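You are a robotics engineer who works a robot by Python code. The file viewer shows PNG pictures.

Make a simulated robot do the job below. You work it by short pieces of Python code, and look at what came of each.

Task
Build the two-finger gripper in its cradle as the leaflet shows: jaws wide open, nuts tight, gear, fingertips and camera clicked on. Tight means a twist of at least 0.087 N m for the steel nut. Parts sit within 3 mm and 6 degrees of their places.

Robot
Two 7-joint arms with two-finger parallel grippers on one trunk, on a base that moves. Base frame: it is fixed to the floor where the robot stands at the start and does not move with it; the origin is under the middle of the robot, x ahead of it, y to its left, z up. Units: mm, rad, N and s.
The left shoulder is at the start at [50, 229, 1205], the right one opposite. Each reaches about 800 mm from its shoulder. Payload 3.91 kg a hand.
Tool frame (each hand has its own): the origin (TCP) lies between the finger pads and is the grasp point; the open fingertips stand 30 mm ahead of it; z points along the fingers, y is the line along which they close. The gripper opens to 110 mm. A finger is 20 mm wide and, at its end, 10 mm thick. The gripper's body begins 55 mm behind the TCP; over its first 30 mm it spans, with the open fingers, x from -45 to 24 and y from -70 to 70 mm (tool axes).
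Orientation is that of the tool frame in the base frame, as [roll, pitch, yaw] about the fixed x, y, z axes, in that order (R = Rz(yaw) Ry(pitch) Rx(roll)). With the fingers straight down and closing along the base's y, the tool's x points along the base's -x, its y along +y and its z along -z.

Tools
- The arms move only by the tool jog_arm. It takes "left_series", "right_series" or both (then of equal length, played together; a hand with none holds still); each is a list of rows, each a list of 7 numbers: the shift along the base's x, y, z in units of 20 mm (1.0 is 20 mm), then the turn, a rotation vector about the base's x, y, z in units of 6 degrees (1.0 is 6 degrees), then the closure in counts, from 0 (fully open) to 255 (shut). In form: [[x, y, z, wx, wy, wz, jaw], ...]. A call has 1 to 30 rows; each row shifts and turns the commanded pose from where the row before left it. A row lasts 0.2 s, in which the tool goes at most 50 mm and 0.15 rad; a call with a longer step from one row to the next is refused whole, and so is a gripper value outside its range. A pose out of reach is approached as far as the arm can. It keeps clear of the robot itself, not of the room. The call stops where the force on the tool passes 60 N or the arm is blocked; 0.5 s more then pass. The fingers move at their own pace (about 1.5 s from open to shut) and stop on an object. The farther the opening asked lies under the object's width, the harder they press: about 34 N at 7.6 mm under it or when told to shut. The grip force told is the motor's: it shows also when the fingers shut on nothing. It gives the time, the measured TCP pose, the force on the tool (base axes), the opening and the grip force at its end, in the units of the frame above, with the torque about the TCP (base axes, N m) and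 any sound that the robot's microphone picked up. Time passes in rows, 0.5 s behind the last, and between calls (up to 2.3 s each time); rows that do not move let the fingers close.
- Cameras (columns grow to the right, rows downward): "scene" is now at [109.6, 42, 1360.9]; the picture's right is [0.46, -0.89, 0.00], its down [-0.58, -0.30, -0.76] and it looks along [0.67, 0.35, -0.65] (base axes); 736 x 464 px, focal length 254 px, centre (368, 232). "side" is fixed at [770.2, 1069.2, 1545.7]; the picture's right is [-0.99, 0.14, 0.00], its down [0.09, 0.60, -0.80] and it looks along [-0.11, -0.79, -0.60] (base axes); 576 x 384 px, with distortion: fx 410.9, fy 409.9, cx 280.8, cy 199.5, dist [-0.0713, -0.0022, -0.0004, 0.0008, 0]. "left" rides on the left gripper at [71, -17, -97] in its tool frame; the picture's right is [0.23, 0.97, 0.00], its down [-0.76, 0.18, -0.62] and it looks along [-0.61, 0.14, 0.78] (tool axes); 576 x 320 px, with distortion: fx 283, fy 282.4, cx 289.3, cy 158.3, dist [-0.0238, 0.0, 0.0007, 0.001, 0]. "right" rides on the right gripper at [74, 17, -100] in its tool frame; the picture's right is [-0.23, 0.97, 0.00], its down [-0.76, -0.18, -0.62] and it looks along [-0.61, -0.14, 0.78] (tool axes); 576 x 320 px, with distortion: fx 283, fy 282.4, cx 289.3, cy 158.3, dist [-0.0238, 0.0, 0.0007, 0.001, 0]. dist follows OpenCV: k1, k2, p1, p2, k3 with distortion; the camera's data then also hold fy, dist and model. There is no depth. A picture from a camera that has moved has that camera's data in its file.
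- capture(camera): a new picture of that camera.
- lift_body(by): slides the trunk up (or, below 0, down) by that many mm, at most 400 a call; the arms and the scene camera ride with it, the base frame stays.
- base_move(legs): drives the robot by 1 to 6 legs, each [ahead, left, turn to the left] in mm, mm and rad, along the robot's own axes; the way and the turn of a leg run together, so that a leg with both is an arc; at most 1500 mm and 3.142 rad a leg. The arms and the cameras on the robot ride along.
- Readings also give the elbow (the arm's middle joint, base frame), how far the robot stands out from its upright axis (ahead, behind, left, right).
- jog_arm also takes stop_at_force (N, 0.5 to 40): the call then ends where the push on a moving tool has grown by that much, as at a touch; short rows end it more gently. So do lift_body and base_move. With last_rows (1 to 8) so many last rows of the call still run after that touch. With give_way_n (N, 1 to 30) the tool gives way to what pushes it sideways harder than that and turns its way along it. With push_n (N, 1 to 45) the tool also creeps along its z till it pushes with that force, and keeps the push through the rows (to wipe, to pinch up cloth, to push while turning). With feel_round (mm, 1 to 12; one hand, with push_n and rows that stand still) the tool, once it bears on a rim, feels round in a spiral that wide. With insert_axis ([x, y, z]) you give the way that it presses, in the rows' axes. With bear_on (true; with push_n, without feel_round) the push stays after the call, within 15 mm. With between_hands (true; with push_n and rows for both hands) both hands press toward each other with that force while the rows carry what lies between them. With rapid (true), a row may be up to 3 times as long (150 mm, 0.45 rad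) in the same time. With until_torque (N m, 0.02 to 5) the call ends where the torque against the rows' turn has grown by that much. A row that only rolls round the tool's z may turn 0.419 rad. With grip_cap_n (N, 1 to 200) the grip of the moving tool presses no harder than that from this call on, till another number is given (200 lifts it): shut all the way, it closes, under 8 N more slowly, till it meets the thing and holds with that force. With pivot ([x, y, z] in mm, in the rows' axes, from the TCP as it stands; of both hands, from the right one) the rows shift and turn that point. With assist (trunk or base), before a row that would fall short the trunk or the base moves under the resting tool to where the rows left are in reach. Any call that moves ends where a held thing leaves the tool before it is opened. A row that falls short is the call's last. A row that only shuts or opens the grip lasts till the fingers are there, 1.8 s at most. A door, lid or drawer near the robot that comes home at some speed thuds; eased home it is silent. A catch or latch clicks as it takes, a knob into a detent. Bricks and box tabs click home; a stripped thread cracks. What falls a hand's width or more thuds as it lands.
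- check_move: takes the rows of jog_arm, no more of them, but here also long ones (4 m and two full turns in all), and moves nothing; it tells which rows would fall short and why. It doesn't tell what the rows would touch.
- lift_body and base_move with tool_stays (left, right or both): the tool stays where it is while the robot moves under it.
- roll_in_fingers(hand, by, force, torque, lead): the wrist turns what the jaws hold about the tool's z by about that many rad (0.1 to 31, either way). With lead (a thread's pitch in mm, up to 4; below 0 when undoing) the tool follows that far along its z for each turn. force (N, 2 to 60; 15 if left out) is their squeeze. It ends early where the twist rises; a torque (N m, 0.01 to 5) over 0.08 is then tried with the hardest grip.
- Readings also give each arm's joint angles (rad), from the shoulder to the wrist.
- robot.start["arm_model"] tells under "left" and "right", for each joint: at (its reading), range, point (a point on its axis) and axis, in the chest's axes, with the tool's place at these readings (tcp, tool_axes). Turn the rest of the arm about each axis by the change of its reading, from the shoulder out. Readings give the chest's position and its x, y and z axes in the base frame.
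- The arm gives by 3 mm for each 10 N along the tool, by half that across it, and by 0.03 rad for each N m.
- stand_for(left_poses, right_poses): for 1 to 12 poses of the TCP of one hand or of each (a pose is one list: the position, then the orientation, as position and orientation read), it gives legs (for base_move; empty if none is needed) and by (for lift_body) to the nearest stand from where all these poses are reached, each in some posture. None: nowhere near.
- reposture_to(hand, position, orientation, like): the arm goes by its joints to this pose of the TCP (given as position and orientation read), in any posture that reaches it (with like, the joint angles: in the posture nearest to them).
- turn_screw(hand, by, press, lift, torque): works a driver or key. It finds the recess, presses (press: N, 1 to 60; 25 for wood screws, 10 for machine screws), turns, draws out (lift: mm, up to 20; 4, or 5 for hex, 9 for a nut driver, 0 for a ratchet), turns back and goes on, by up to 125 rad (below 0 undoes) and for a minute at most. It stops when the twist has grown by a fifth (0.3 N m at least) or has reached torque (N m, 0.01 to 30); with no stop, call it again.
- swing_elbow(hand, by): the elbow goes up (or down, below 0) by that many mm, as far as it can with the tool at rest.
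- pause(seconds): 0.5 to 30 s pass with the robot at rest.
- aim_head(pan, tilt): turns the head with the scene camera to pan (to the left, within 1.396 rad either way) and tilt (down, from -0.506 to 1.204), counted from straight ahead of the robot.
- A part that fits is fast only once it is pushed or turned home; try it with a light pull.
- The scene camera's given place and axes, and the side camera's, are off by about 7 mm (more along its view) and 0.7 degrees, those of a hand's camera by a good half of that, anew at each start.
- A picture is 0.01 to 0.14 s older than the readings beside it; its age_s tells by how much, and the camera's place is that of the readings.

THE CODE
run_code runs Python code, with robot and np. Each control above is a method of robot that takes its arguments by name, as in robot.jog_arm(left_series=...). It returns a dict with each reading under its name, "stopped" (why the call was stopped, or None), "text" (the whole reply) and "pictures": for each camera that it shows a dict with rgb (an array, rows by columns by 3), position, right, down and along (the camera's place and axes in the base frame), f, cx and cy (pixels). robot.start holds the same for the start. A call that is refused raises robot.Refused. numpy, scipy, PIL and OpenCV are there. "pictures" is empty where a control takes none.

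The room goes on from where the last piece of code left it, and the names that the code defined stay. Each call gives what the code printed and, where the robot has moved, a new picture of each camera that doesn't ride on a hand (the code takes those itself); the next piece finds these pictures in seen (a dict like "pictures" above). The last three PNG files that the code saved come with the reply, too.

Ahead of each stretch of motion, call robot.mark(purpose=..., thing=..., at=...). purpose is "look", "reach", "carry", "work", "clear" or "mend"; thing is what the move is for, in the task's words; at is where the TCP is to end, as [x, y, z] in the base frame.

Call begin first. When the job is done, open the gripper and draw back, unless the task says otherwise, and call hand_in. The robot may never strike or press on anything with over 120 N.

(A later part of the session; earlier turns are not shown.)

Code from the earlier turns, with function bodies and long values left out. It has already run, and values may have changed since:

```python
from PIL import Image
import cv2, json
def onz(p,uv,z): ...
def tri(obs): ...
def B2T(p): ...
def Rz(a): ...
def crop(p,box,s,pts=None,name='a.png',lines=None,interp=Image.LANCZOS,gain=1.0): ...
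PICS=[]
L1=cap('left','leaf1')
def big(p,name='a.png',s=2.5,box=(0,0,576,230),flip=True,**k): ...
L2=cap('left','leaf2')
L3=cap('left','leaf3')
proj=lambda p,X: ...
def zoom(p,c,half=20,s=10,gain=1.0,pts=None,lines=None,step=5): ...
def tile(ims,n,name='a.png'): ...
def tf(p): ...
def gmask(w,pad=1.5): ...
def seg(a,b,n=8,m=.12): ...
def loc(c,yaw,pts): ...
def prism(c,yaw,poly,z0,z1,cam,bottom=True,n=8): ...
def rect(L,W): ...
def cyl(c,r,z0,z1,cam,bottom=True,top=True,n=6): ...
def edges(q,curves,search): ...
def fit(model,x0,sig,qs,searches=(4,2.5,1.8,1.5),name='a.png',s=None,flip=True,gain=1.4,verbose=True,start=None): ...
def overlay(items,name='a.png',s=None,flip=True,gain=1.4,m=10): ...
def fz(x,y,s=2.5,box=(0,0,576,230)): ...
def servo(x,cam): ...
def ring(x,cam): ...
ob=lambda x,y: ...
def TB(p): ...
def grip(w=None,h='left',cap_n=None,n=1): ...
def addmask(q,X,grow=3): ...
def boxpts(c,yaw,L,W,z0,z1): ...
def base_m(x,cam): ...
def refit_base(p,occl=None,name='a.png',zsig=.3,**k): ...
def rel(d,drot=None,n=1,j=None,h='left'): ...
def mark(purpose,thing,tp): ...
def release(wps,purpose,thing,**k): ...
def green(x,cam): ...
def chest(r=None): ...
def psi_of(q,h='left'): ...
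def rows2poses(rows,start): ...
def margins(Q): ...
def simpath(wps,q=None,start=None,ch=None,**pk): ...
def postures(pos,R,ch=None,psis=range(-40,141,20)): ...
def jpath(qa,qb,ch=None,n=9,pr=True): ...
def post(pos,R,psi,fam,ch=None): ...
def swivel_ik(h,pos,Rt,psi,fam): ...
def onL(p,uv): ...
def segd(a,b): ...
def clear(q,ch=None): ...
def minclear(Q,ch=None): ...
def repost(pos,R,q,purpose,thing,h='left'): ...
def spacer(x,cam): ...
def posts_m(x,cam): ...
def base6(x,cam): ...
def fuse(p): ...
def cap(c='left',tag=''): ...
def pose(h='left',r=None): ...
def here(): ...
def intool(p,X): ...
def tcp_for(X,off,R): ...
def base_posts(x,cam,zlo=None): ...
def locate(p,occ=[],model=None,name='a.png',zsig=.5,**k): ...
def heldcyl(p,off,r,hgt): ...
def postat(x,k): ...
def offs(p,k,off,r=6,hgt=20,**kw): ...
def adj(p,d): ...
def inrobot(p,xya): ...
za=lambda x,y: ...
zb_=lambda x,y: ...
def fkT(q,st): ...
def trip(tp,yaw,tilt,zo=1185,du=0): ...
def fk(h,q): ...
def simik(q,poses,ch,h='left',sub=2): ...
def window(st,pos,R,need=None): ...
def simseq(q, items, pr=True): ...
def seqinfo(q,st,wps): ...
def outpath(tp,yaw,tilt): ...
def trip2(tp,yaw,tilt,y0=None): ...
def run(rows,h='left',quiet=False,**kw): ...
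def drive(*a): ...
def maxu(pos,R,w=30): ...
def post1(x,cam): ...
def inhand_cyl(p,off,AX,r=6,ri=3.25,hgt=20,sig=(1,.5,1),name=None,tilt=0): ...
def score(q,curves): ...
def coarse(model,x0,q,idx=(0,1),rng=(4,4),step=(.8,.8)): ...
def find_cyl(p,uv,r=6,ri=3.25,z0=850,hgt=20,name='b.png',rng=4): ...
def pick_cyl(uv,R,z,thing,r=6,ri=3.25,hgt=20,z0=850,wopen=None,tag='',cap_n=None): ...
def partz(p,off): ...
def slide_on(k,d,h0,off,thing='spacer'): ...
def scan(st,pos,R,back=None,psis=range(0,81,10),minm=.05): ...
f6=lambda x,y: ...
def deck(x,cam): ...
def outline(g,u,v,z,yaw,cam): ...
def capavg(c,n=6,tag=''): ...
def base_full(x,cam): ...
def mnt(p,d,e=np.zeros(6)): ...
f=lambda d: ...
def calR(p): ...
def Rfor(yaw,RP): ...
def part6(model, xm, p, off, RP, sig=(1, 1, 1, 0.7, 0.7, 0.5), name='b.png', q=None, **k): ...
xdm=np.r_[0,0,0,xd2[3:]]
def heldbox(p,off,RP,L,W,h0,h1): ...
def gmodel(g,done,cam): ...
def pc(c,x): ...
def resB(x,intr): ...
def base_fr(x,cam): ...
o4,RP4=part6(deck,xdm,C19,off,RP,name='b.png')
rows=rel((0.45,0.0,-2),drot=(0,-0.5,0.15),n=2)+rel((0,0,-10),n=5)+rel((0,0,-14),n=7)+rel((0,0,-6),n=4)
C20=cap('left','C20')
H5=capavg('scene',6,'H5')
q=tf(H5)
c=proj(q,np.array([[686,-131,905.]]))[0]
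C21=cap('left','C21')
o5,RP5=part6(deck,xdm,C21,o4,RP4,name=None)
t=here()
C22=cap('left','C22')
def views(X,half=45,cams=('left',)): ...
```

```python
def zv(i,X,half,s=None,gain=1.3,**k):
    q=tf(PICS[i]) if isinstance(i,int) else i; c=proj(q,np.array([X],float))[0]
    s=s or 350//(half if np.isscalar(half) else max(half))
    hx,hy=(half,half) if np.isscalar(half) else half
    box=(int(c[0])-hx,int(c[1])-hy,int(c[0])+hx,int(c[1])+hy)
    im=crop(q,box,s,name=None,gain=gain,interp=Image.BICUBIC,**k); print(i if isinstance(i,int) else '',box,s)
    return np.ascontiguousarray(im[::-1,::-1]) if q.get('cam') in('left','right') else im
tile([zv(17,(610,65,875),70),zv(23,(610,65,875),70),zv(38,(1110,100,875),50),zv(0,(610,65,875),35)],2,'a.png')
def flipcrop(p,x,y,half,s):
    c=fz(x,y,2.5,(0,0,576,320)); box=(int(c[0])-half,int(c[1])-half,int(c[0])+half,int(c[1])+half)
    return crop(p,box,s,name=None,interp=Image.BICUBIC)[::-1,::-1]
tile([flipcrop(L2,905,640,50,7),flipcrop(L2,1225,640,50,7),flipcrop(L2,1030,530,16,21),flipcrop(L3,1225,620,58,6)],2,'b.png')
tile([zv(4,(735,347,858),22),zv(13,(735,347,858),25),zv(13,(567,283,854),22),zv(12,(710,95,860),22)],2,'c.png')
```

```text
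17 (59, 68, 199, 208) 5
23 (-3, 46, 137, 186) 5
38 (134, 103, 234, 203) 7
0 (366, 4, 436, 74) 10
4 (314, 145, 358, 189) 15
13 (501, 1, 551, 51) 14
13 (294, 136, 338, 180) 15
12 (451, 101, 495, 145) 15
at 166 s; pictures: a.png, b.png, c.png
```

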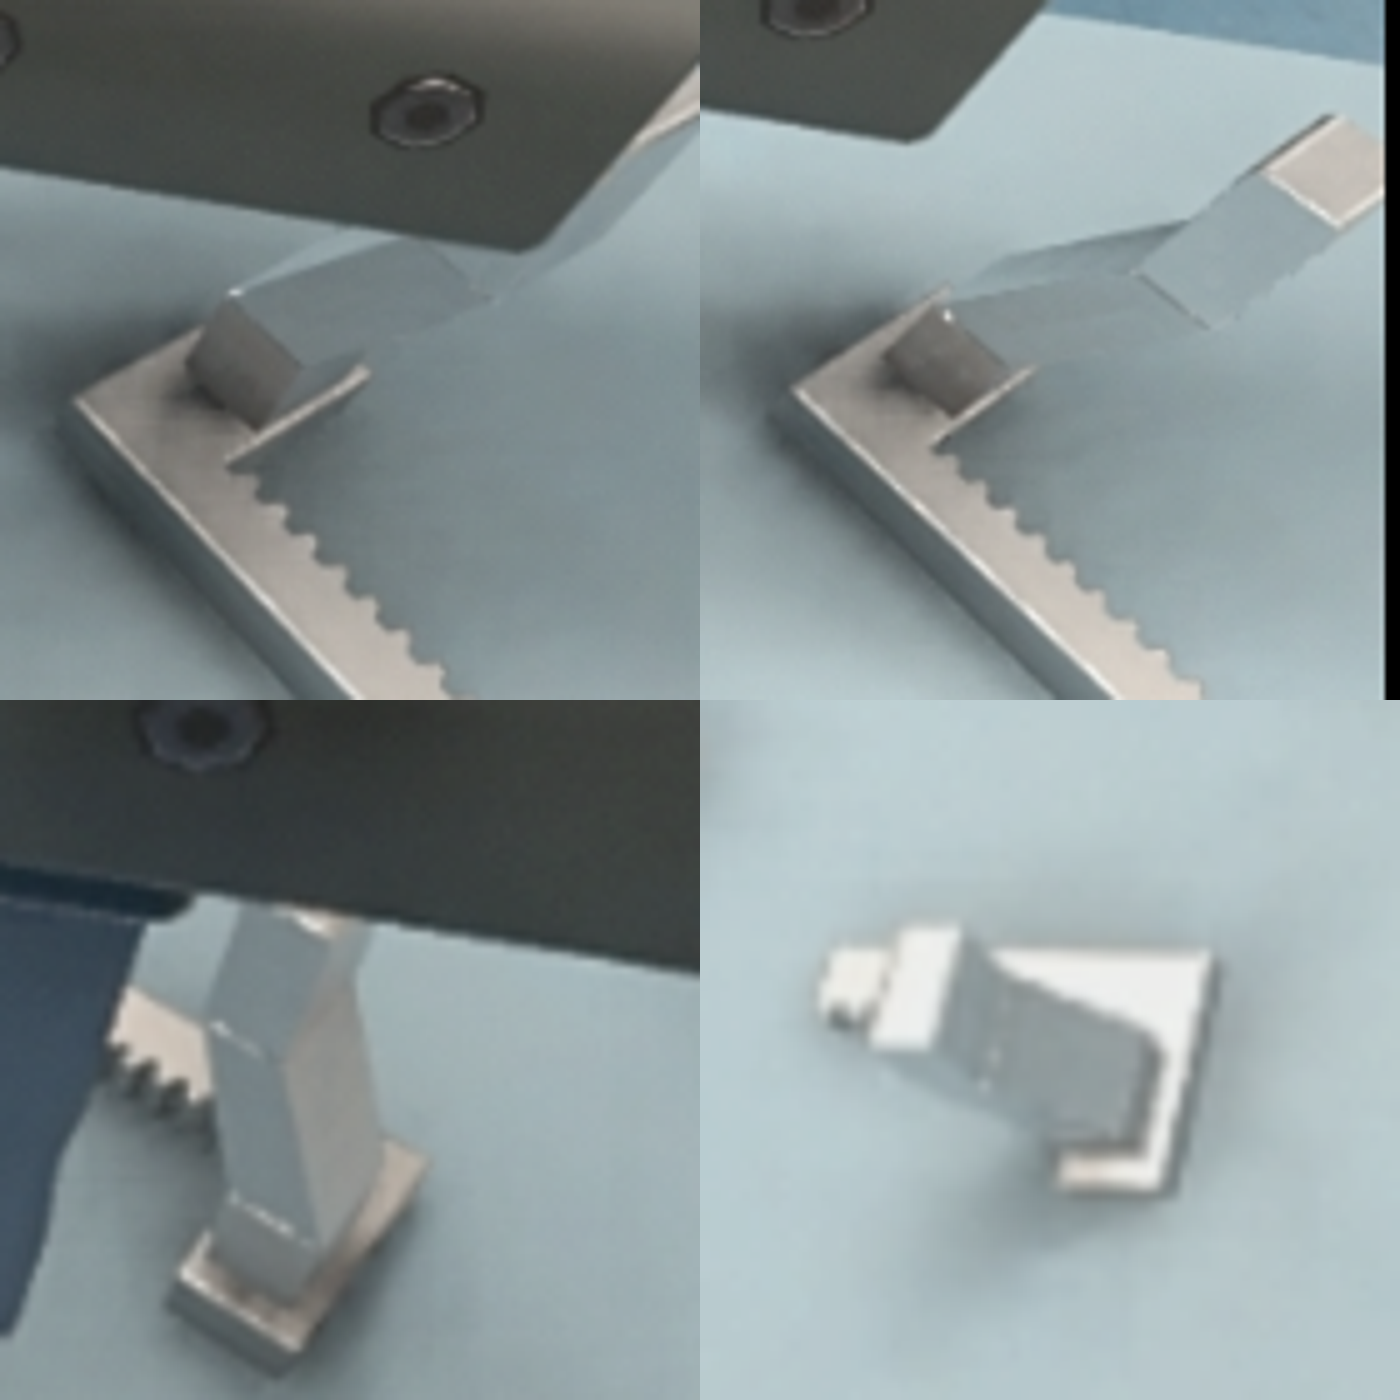

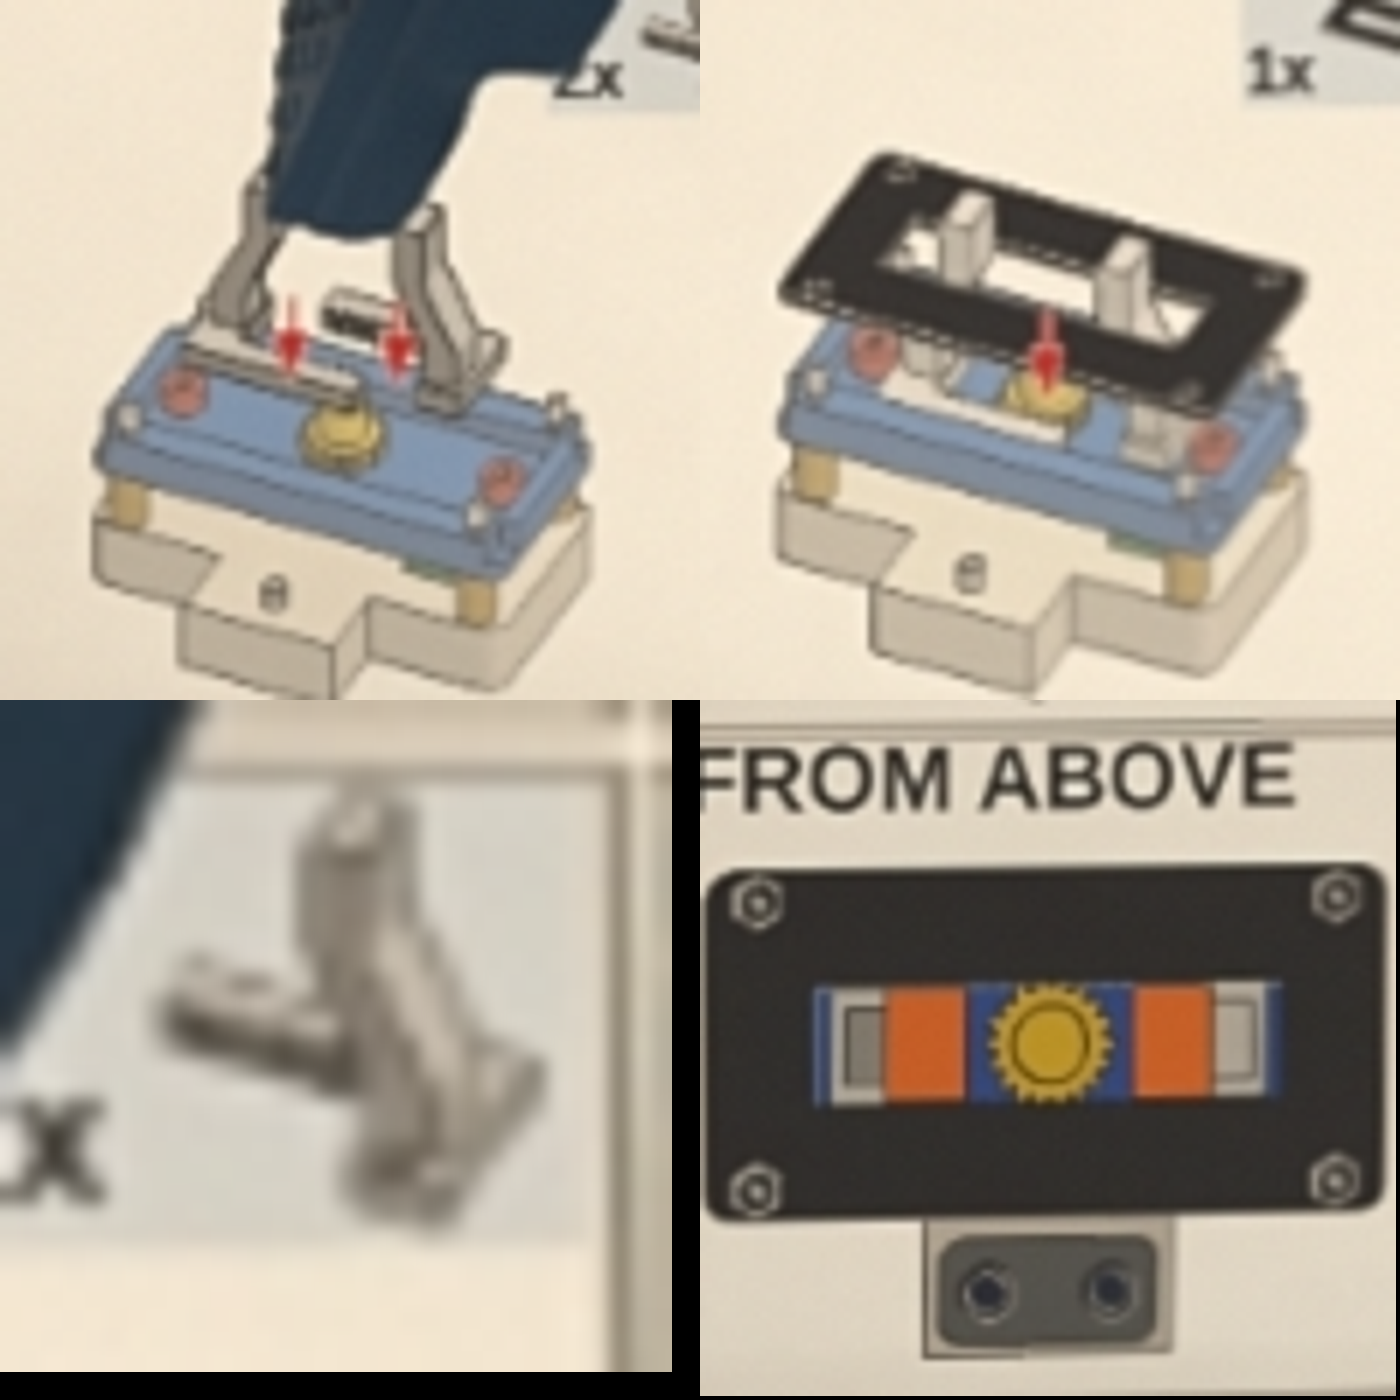

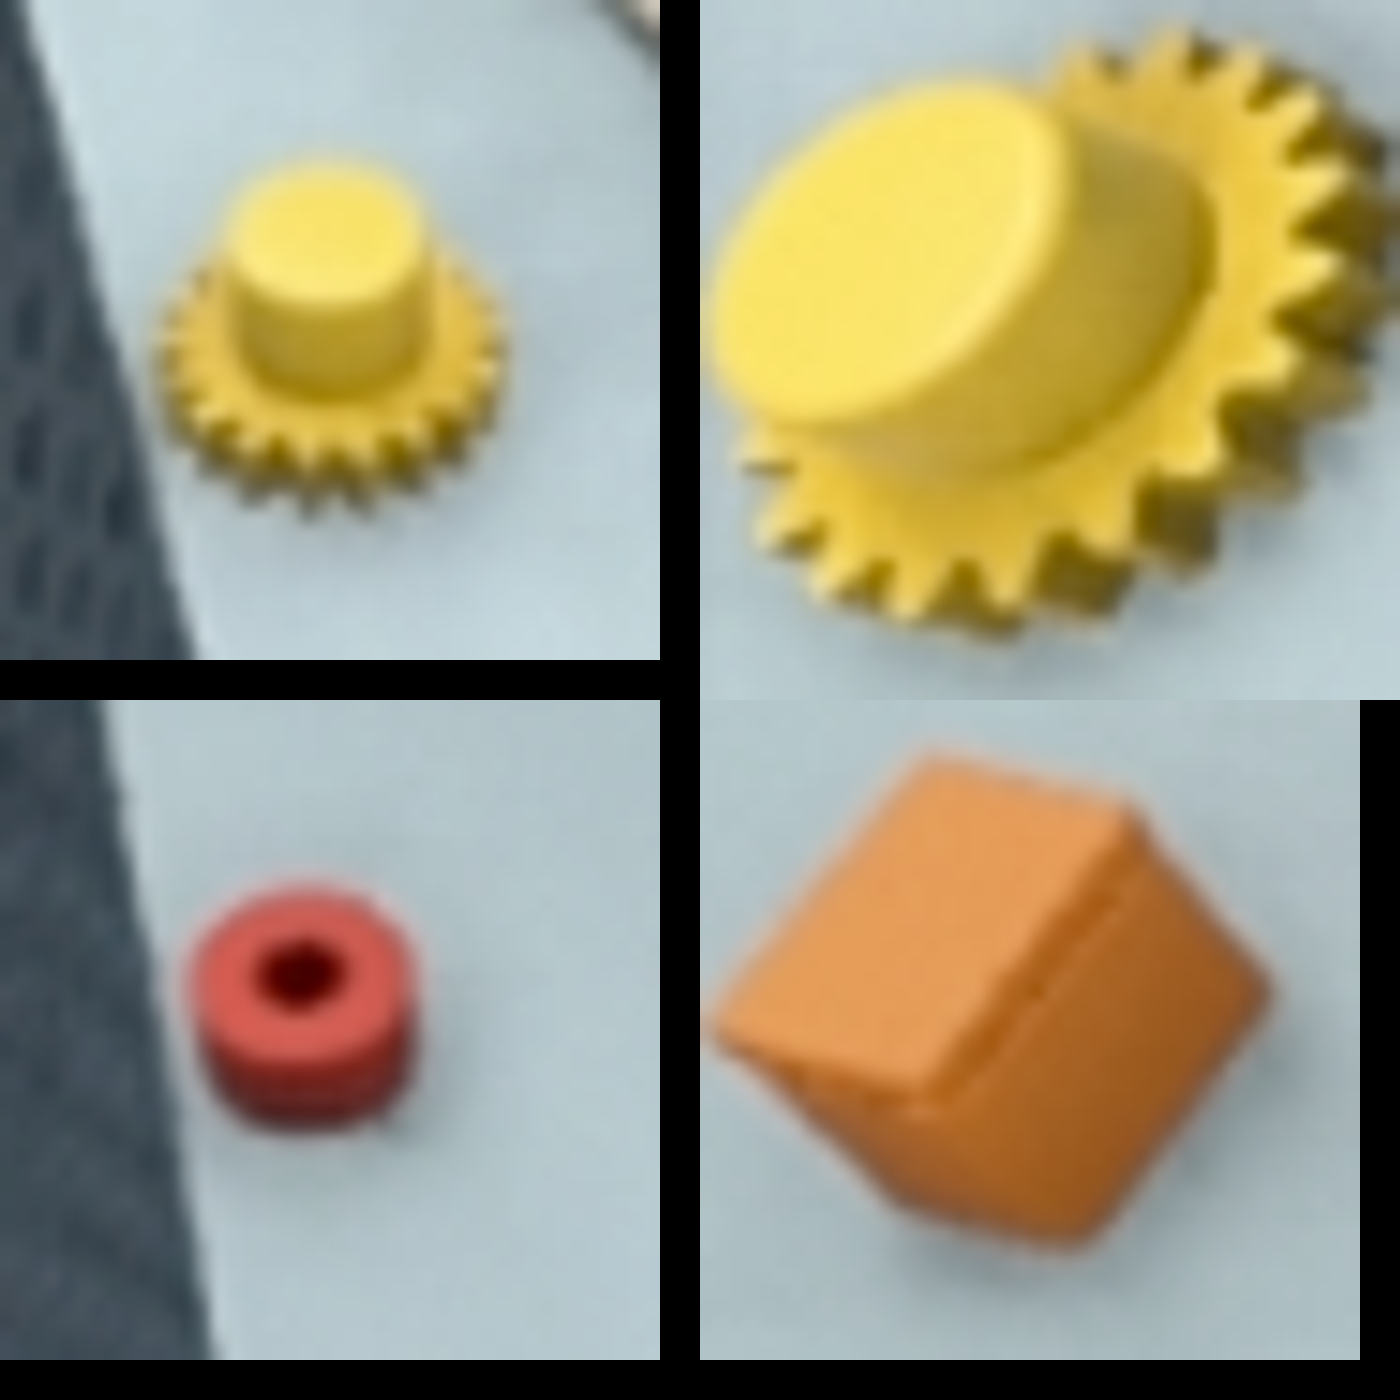

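```python
def tp_(box,s,X,Y): return np.array([box[2]-X/s-.5,box[3]-Y/s-.5])
q17,q23,q38,q0p=tf(PICS[17]),tf(PICS[23]),tf(PICS[38]),tf(PICS[0])
b17=(59,68,199,208); b23=(-3,46,137,186); b0=(366,4,436,74); b38=(134,103,234,203)
P_={'outer':[(q17,tp_(b17,5,75,400)),(q23,tp_(b23,5,92,388)),(q0p,tp_(b0,10,515,250))],
'inner':[(q17,tp_(b17,5,228,463)),(q23,tp_(b23,5,232,445))],
'infree':[(q17,tp_(b17,5,368,372)),(q23,tp_(b23,5,333,368)),(q0p,tp_(b0,10,360,485))],
'outfree':[(q23,tp_(b23,5,248,287)),(q0p,tp_(b0,10,470,490))],
'top_outer_near':[(q23,tp_(b23,5,565,172)),(q0p,tp_(b0,10,262,228))],
'top_outer_far':[(q23,tp_(b23,5,635,117)),(q0p,tp_(b0,10,228,348))],
'top_inner_near':[(q23,tp_(b23,5,640,228)),(q0p,tp_(b0,10,203,228))],
'lowknee':[(q17,tp_(b17,5,235,293)),(q23,tp_(b23,5,248,315)),(q0p,tp_(b0,10,462,340))],
'upknee_in':[(q17,tp_(b17,5,493,298)),(q23,tp_(b23,5,512,330))]}
for k,o in P_.items(): print(k,tri(o),[onz(a,b,858).round(1).tolist() for a,b in o])
tile([zv(8,(610,65,875),50),zv(19,(610,65,875),58),zv(24,(610,65,875),50),zv(32,(1110,100,875),25)],2,'a.png')
```

```text
outer (array([611.6,  40.6, 857.7]), [0.6, 0.6, 1.0]) [[611.6, 41.2, 858.0], [612.4, 40.8, 858.0], [611.1, 39.6, 858.0]]
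inner (array([617.2,  58.2, 858.6]), [0.4, 0.4]) [[616.4, 58.6, 858.0], [617.3, 58.4, 858.0]]
infree (array([599.5,  76.2, 856.8]), [0.9, 0.9, 0.4]) [[599.4, 76.2, 858.0], [601.4, 75.0, 858.0], [598.8, 75.8, 858.0]]
outfree (array([587.8,  65.9, 856.1]), [1.2, 1.2]) [[589.6, 65.8, 858.0], [586.4, 64.7, 858.0]]
top_outer_near (array([613. ,  62.5, 915.3]), [0.7, 0.7]) [[555.3, 120.5, 858.0], [642.5, 65.4, 858.0]]
top_outer_far (array([602.4,  74. , 914.8]), [0.3, 0.3]) [[540.1, 136.2, 858.0], [630.3, 78.9, 858.0]]
top_inner_near (array([619. ,  68.2, 915. ]), [0.7, 0.7]) [[564.6, 128.4, 858.0], [649.2, 71.9, 858.0]]
lowknee (array([601.9,  55.2, 869.6]), [1.1, 2.6, 2.8]) [[590.6, 61.0, 858.0], [594.8, 64.8, 858.0], [605.5, 53.2, 858.0]]
upknee_in (array([621.7,  66.4, 898.9]), [0.5, 0.5]) [[583.9, 93.4, 858.0], [588.9, 102.6, 858.0]]
8 (10, 46, 110, 146) 7
19 (49, 26, 165, 142) 6
24 (73, 21, 173, 121) 7
32 (341, 79, 391, 129) 14
at 166 s; pictures: a.png
```

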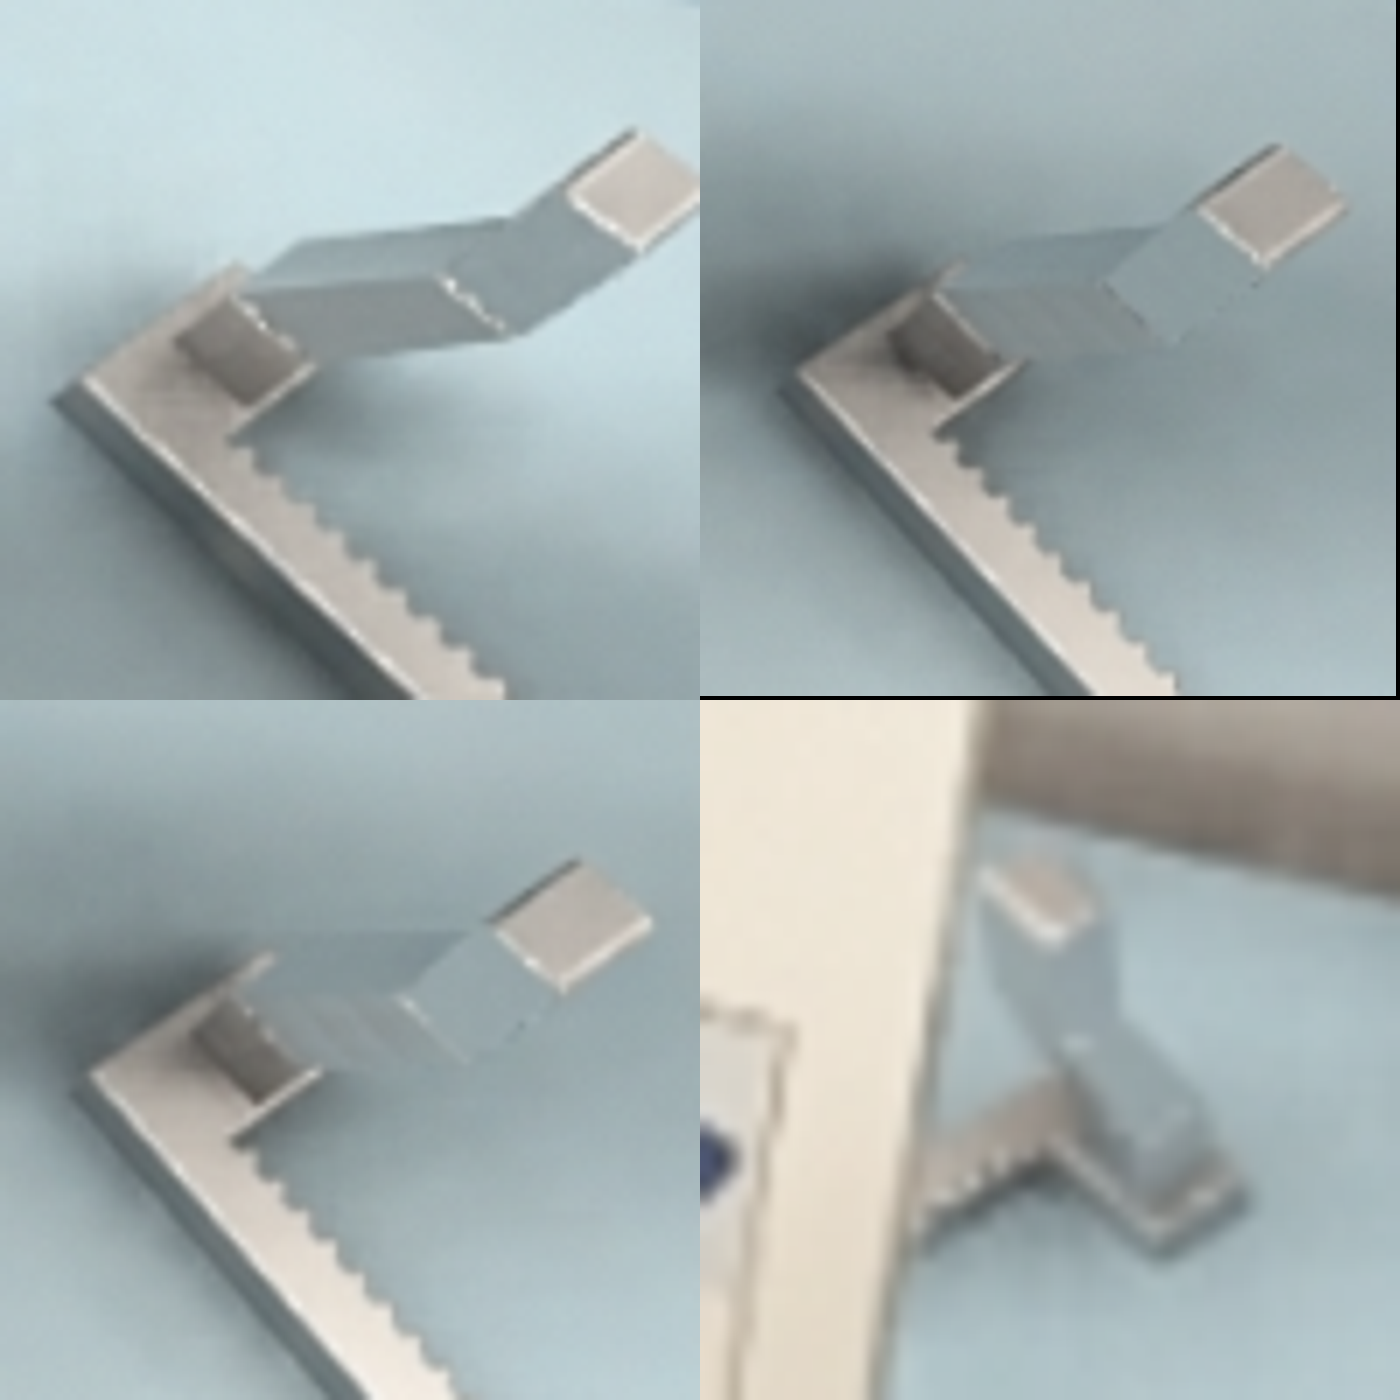

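```python
def jawm(x,cam,teeth=True):
    u,v,yaw,z0,hp,Lf,Wf,Lr,wr,wt,y0,y1,a0,a1,z1,b0,b1,z2,zt,ph,pit=x
    L_=lambda p:loc((u,v),yaw,np.array(p,float)+[0,0,z0]); c=Rz(np.radians(-yaw))@(cam-[u,v,z0]); out=[]
    S=lambda a,b,n=8:out.append(seg(L_(a),L_(b),n))
    # plate top
    S([0,0,hp],[Lr,0,hp],16); S([0,0,hp],[0,y0,hp],6); S([Lr,0,hp],[Lr,wr,hp],4)
    if c[1]<0: S([0,0,0],[Lr,0,0],14)
    if c[0]<0: S([0,0,0],[0,Wf,0],10)
    if c[0]<a0+20: S([0,y0,hp],[0,Wf,hp],6)
    if c[0]>Lf: S([Lf,wt,hp],[Lf,Wf,hp],8)
    if c[0]>Lr: S([Lr,0,0],[Lr,wr,0],4)
    if c[1]>y1: S([0,Wf,hp],[Lf,Wf,hp],6)
    if c[1]>Wf: S([0,Wf,0],[Lf,Wf,0],6)
    # finger
    for a,b in(([b0,y0],[b1,y0]),([b1,y0],[b1,y1]),([b1,y1],[b0,y1]),([b0,y1],[b0,y0])): S([*a,zt],[*b,zt],6)
    for y,vis in((y0,c[1]<y0),(y1,c[1]>y1)):
        if vis: S([a0,y,hp],[a1,y,hp],5)
        for (xa,xb,vv) in((a0,b0,c[0]<b0),(a1,b1,c[0]>b1)):
            if vis or vv: S([xa,y,hp],[xa,y,z1],4); S([xa,y,z1],[xb,y,z2],8); S([xb,y,z2],[xb,y,zt],6)
    if teeth:
        for k in range(int((Lr-Lf-2)/pit)):
            xc=Lf+ph+k*pit; S([xc-pit*.4,wr,hp],[xc-pit*.1,wt,hp],2); S([xc+pit*.4,wr,hp],[xc+pit*.1,wt,hp],2)
    return out
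XJ=np.array([611.8,40.6,43.5,850,8,16,35,58,9,11.7,15.5,31.5,3,13,19,16.3,25,48,65,2,4.2])
qs=[tf(PICS[i]) for i in(23,19,24,0)]
sg=[1,1,1,0,.5,1,1,5,0,0,1,1,1,1,2,1,1,2,1,0,0]
XJ1=fit(lambda x,c:jawm(x,c,False),XJ,sg,qs,searches=(3,2,1.5,1.3),name='a.png')
def gearm(x,cam,teeth=True):
    u,v,z0,rh,hh,ht,rr,rt,ph=x; N=NT; out=cyl((u,v),rh,z0+ht,z0+hh,cam,n=4)
    if teeth:
        d=cam[:2]-[u,v]; a=np.arctan2(d[1],d[0]); sh=(hh-ht)*np.linalg.norm(d)/(cam[2]-z0-hh)
        for k in range(N):
            t=np.radians(ph)+2*np.pi*k/N; t0=2*np.pi*k/N+np.radians(PH0); 
            pm=11.5*np.array([np.cos(t0-a),np.sin(t0-a)])
            if pm[0]<0 and np.hypot(max(0,-pm[0]-sh),pm[1])<9.3: continue
            for s in(-1,1):
                out.append(seg([u+rr*np.cos(t+s*.38*2*np.pi/N),v+rr*np.sin(t+s*.38*2*np.pi/N),z0+ht],[u+rt*np.cos(t+s*.07*2*np.pi/N),v+rt*np.sin(t+s*.07*2*np.pi/N),z0+ht],3,.2))
    return out
qs=[tf(PICS[i]) for i in(4,13)]
xg=fit(lambda x,c:gearm(x,c,False),[735,347,850,8,19,7,10,13.3,0],[3,3,0,1,3,2,0,0,0],qs,name='b.png') if (globals().__setitem__('NT',18) or True) else None
im,_=None,None
q=qs[1]; s=30; g=np.arange(-16,16,1/s); U,V=np.meshgrid(g,g)
uv=proj(q,np.c_[xg[0]-V.ravel(),xg[1]-U.ravel(),np.full(U.size,850+xg[5])]).astype('f4')
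Image.fromarray(cv2.remap(q['rgb'],uv[:,0].reshape(U.shape),uv[:,1].reshape(U.shape),cv2.INTER_CUBIC)).save('c.png')
```

```text
fit [612.43, 40.29, 43.07, 850.0, 7.6, 15.87, 34.83, 58.42, 9.0, 11.7, 15.52, 31.55, 3.0, 13.47, 18.97, 15.68, 24.31, 48.01, 64.79, 2.0, 4.2] 
  sd [0.24, 0.16, 0.33, 0.0, 0.23, 0.24, 0.6, 0.72, 0.0, 0.0, 0.26, 0.28, 0.28, 0.9, 1.55, 0.21, 0.22, 1.43, 0.3, 0.0, 0.0] med px 0.3
fit [735.64, 345.61, 850.0, 7.62, 18.27, 6.51, 10.0, 13.3, 0.0] 
  sd [0.17, 0.14, 0.0, 0.1, 0.25, 0.36, 0.0, 0.0, 0.0] med px 0.12
at 166 s; pictures: a.png, b.png, c.png
```

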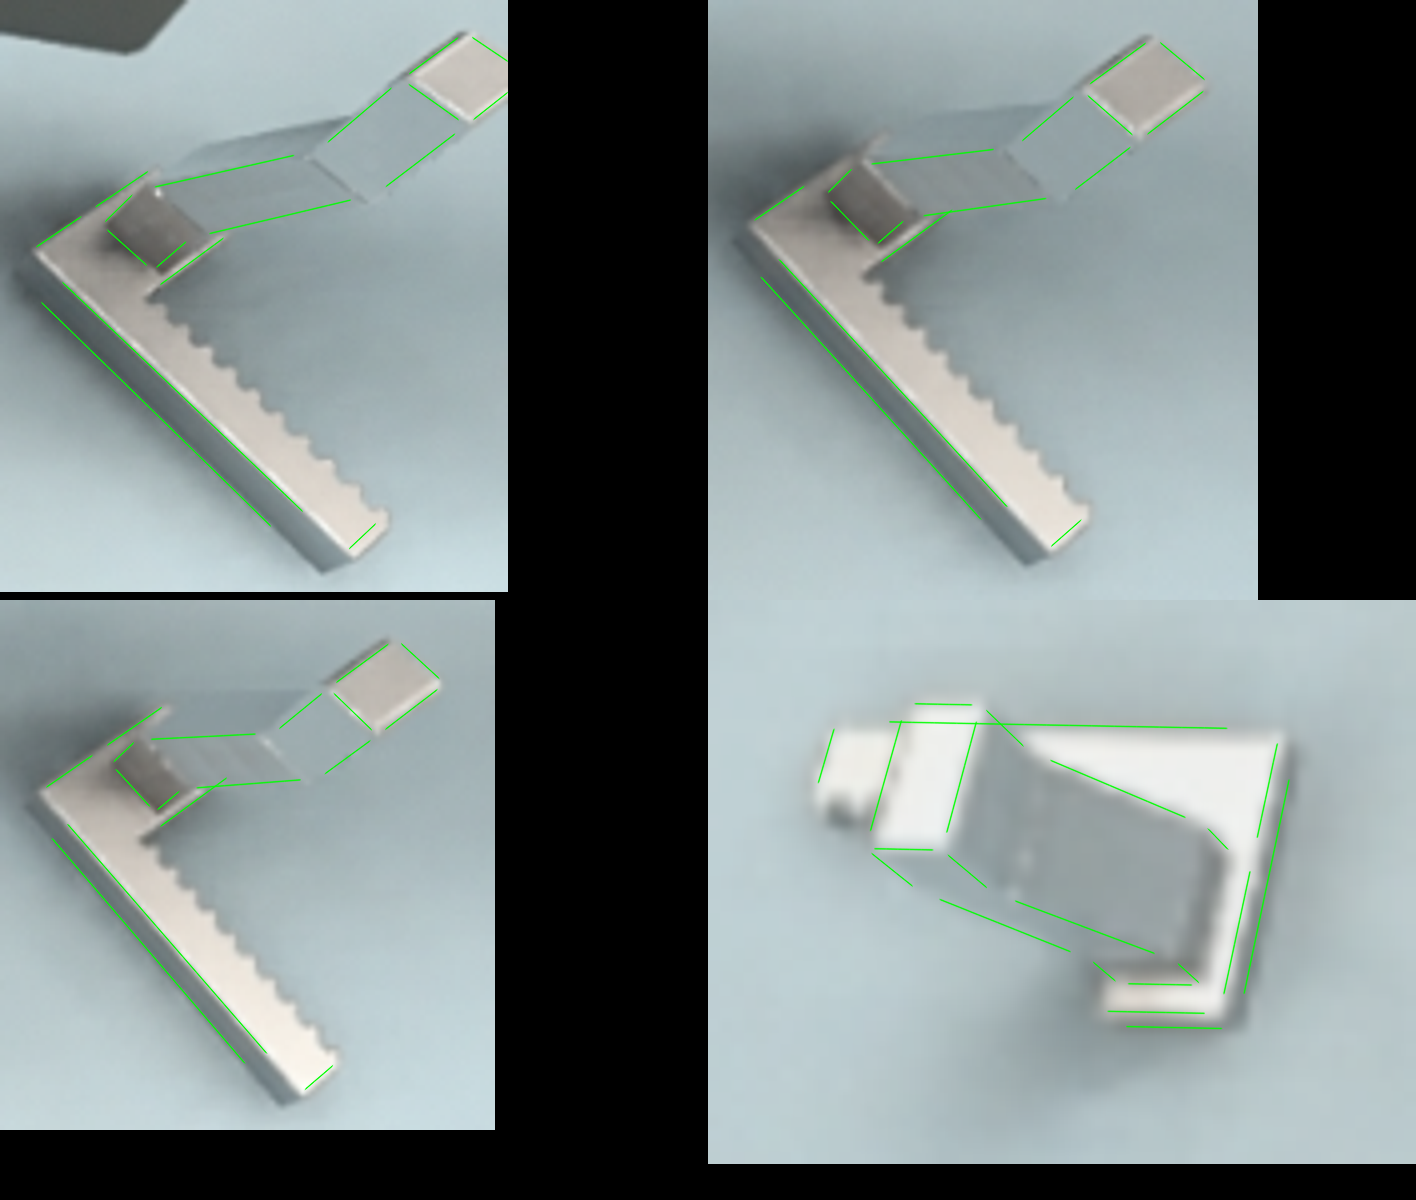

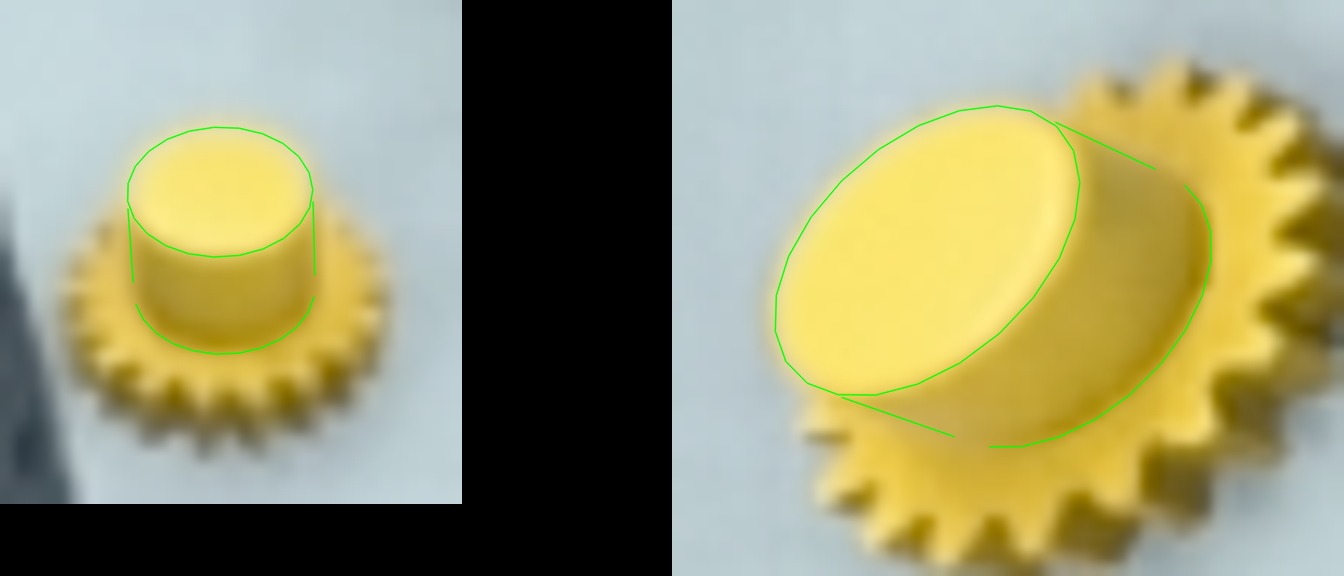

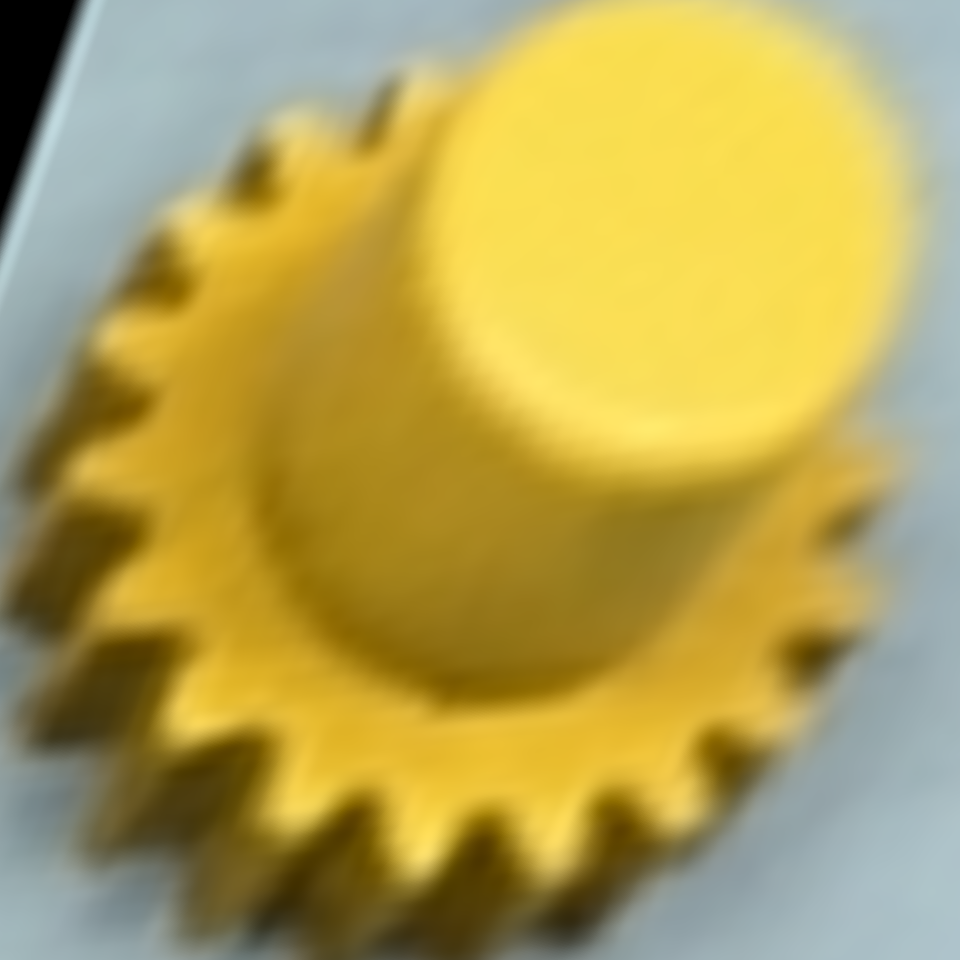

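```python
def rectify(q,c,yaw,z,xr,yr,s=20,gain=1.3,R=None):
    gx=np.arange(xr[0],xr[1],1/s); gy=np.arange(yr[1],yr[0],-1/s); X,Y=np.meshgrid(gx,gy)
    P=np.c_[X.ravel(),Y.ravel(),np.full(X.size,z)]
    P=loc(c,yaw,P) if R is None else P@R.T+c
    uv=proj(q,P).astype('f4')
    a=(255*(q['rgb']/255.)**(1/gain)).astype('u1')
    im=cv2.remap(a,uv[:,0].reshape(X.shape),uv[:,1].reshape(X.shape),cv2.INTER_CUBIC)
    for x in range(int(np.ceil(xr[0])),int(xr[1])):
        cc=int((x-xr[0])*s); cv2.line(im,(cc,0),(cc,14 if x%5==0 else 6),(255,0,0),1)
        if x%10==0: cv2.putText(im,str(x),(cc-8,28),0,.5,(255,0,0),1)
    for y in range(int(np.ceil(yr[0])),int(yr[1])):
        cc=int((yr[1]-y)*s); cv2.line(im,(0,cc),(14 if y%5==0 else 6,cc),(255,0,0),1)
        if y%10==0: cv2.putText(im,str(y),(16,cc+4),0,.5,(255,0,0),1)
    return im
ims=[]
for i in(17,23,19):
    q=tf(PICS[i]); xx=XJ1.copy(); xx[7]=59.5; sg=np.zeros(21); sg[:3]=1
    xx=fit(lambda x,c:jawm(x,c,False),xx,sg,[q],searches=(2,1.5),name=None,verbose=False); print(xx[:3])
    ims.append(rectify(q,xx[:2],xx[2],857.6,(-4,66),(-4,18)))
tile(ims,1,'a.png')
# leaflet top view rectified by the four nuts
cs=[(757,902),(1337,895),(1335,1180),(756,1191)]
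c=fz(1225,620,2.5,(0,0,576,320)); box=(int(c[0])-58,int(c[1])-58,int(c[0])+58,int(c[1])+58)
src=np.array([tp_(box,6,X-700,Y-700) for X,Y in cs],'f4'); s=10
dst=np.array([[700-612.5,400-295],[700+612.5,400-295],[700+612.5,400+295],[700-612.5,400+295]],'f4')
Hh=cv2.getPerspectiveTransform(src,dst); im=cv2.warpPerspective(L3['rgb'],Hh,(1400,1100),flags=cv2.INTER_CUBIC)
for x in range(-70,71):
    cv2.line(im,(700+x*10,240),(700+x*10,(262 if x%5==0 else 250)),(255,255,0),1)
    if x%10==0: cv2.putText(im,str(x),(690+x*10,230),0,.5,(255,255,0),1)
Image.fromarray(im).save('b.png')
```

```text
[611.4  40.7  43. ]
[612.4  40.6  42.9]
[612.4  40.3  43.1]
at 166 s; pictures: a.png, b.png
```

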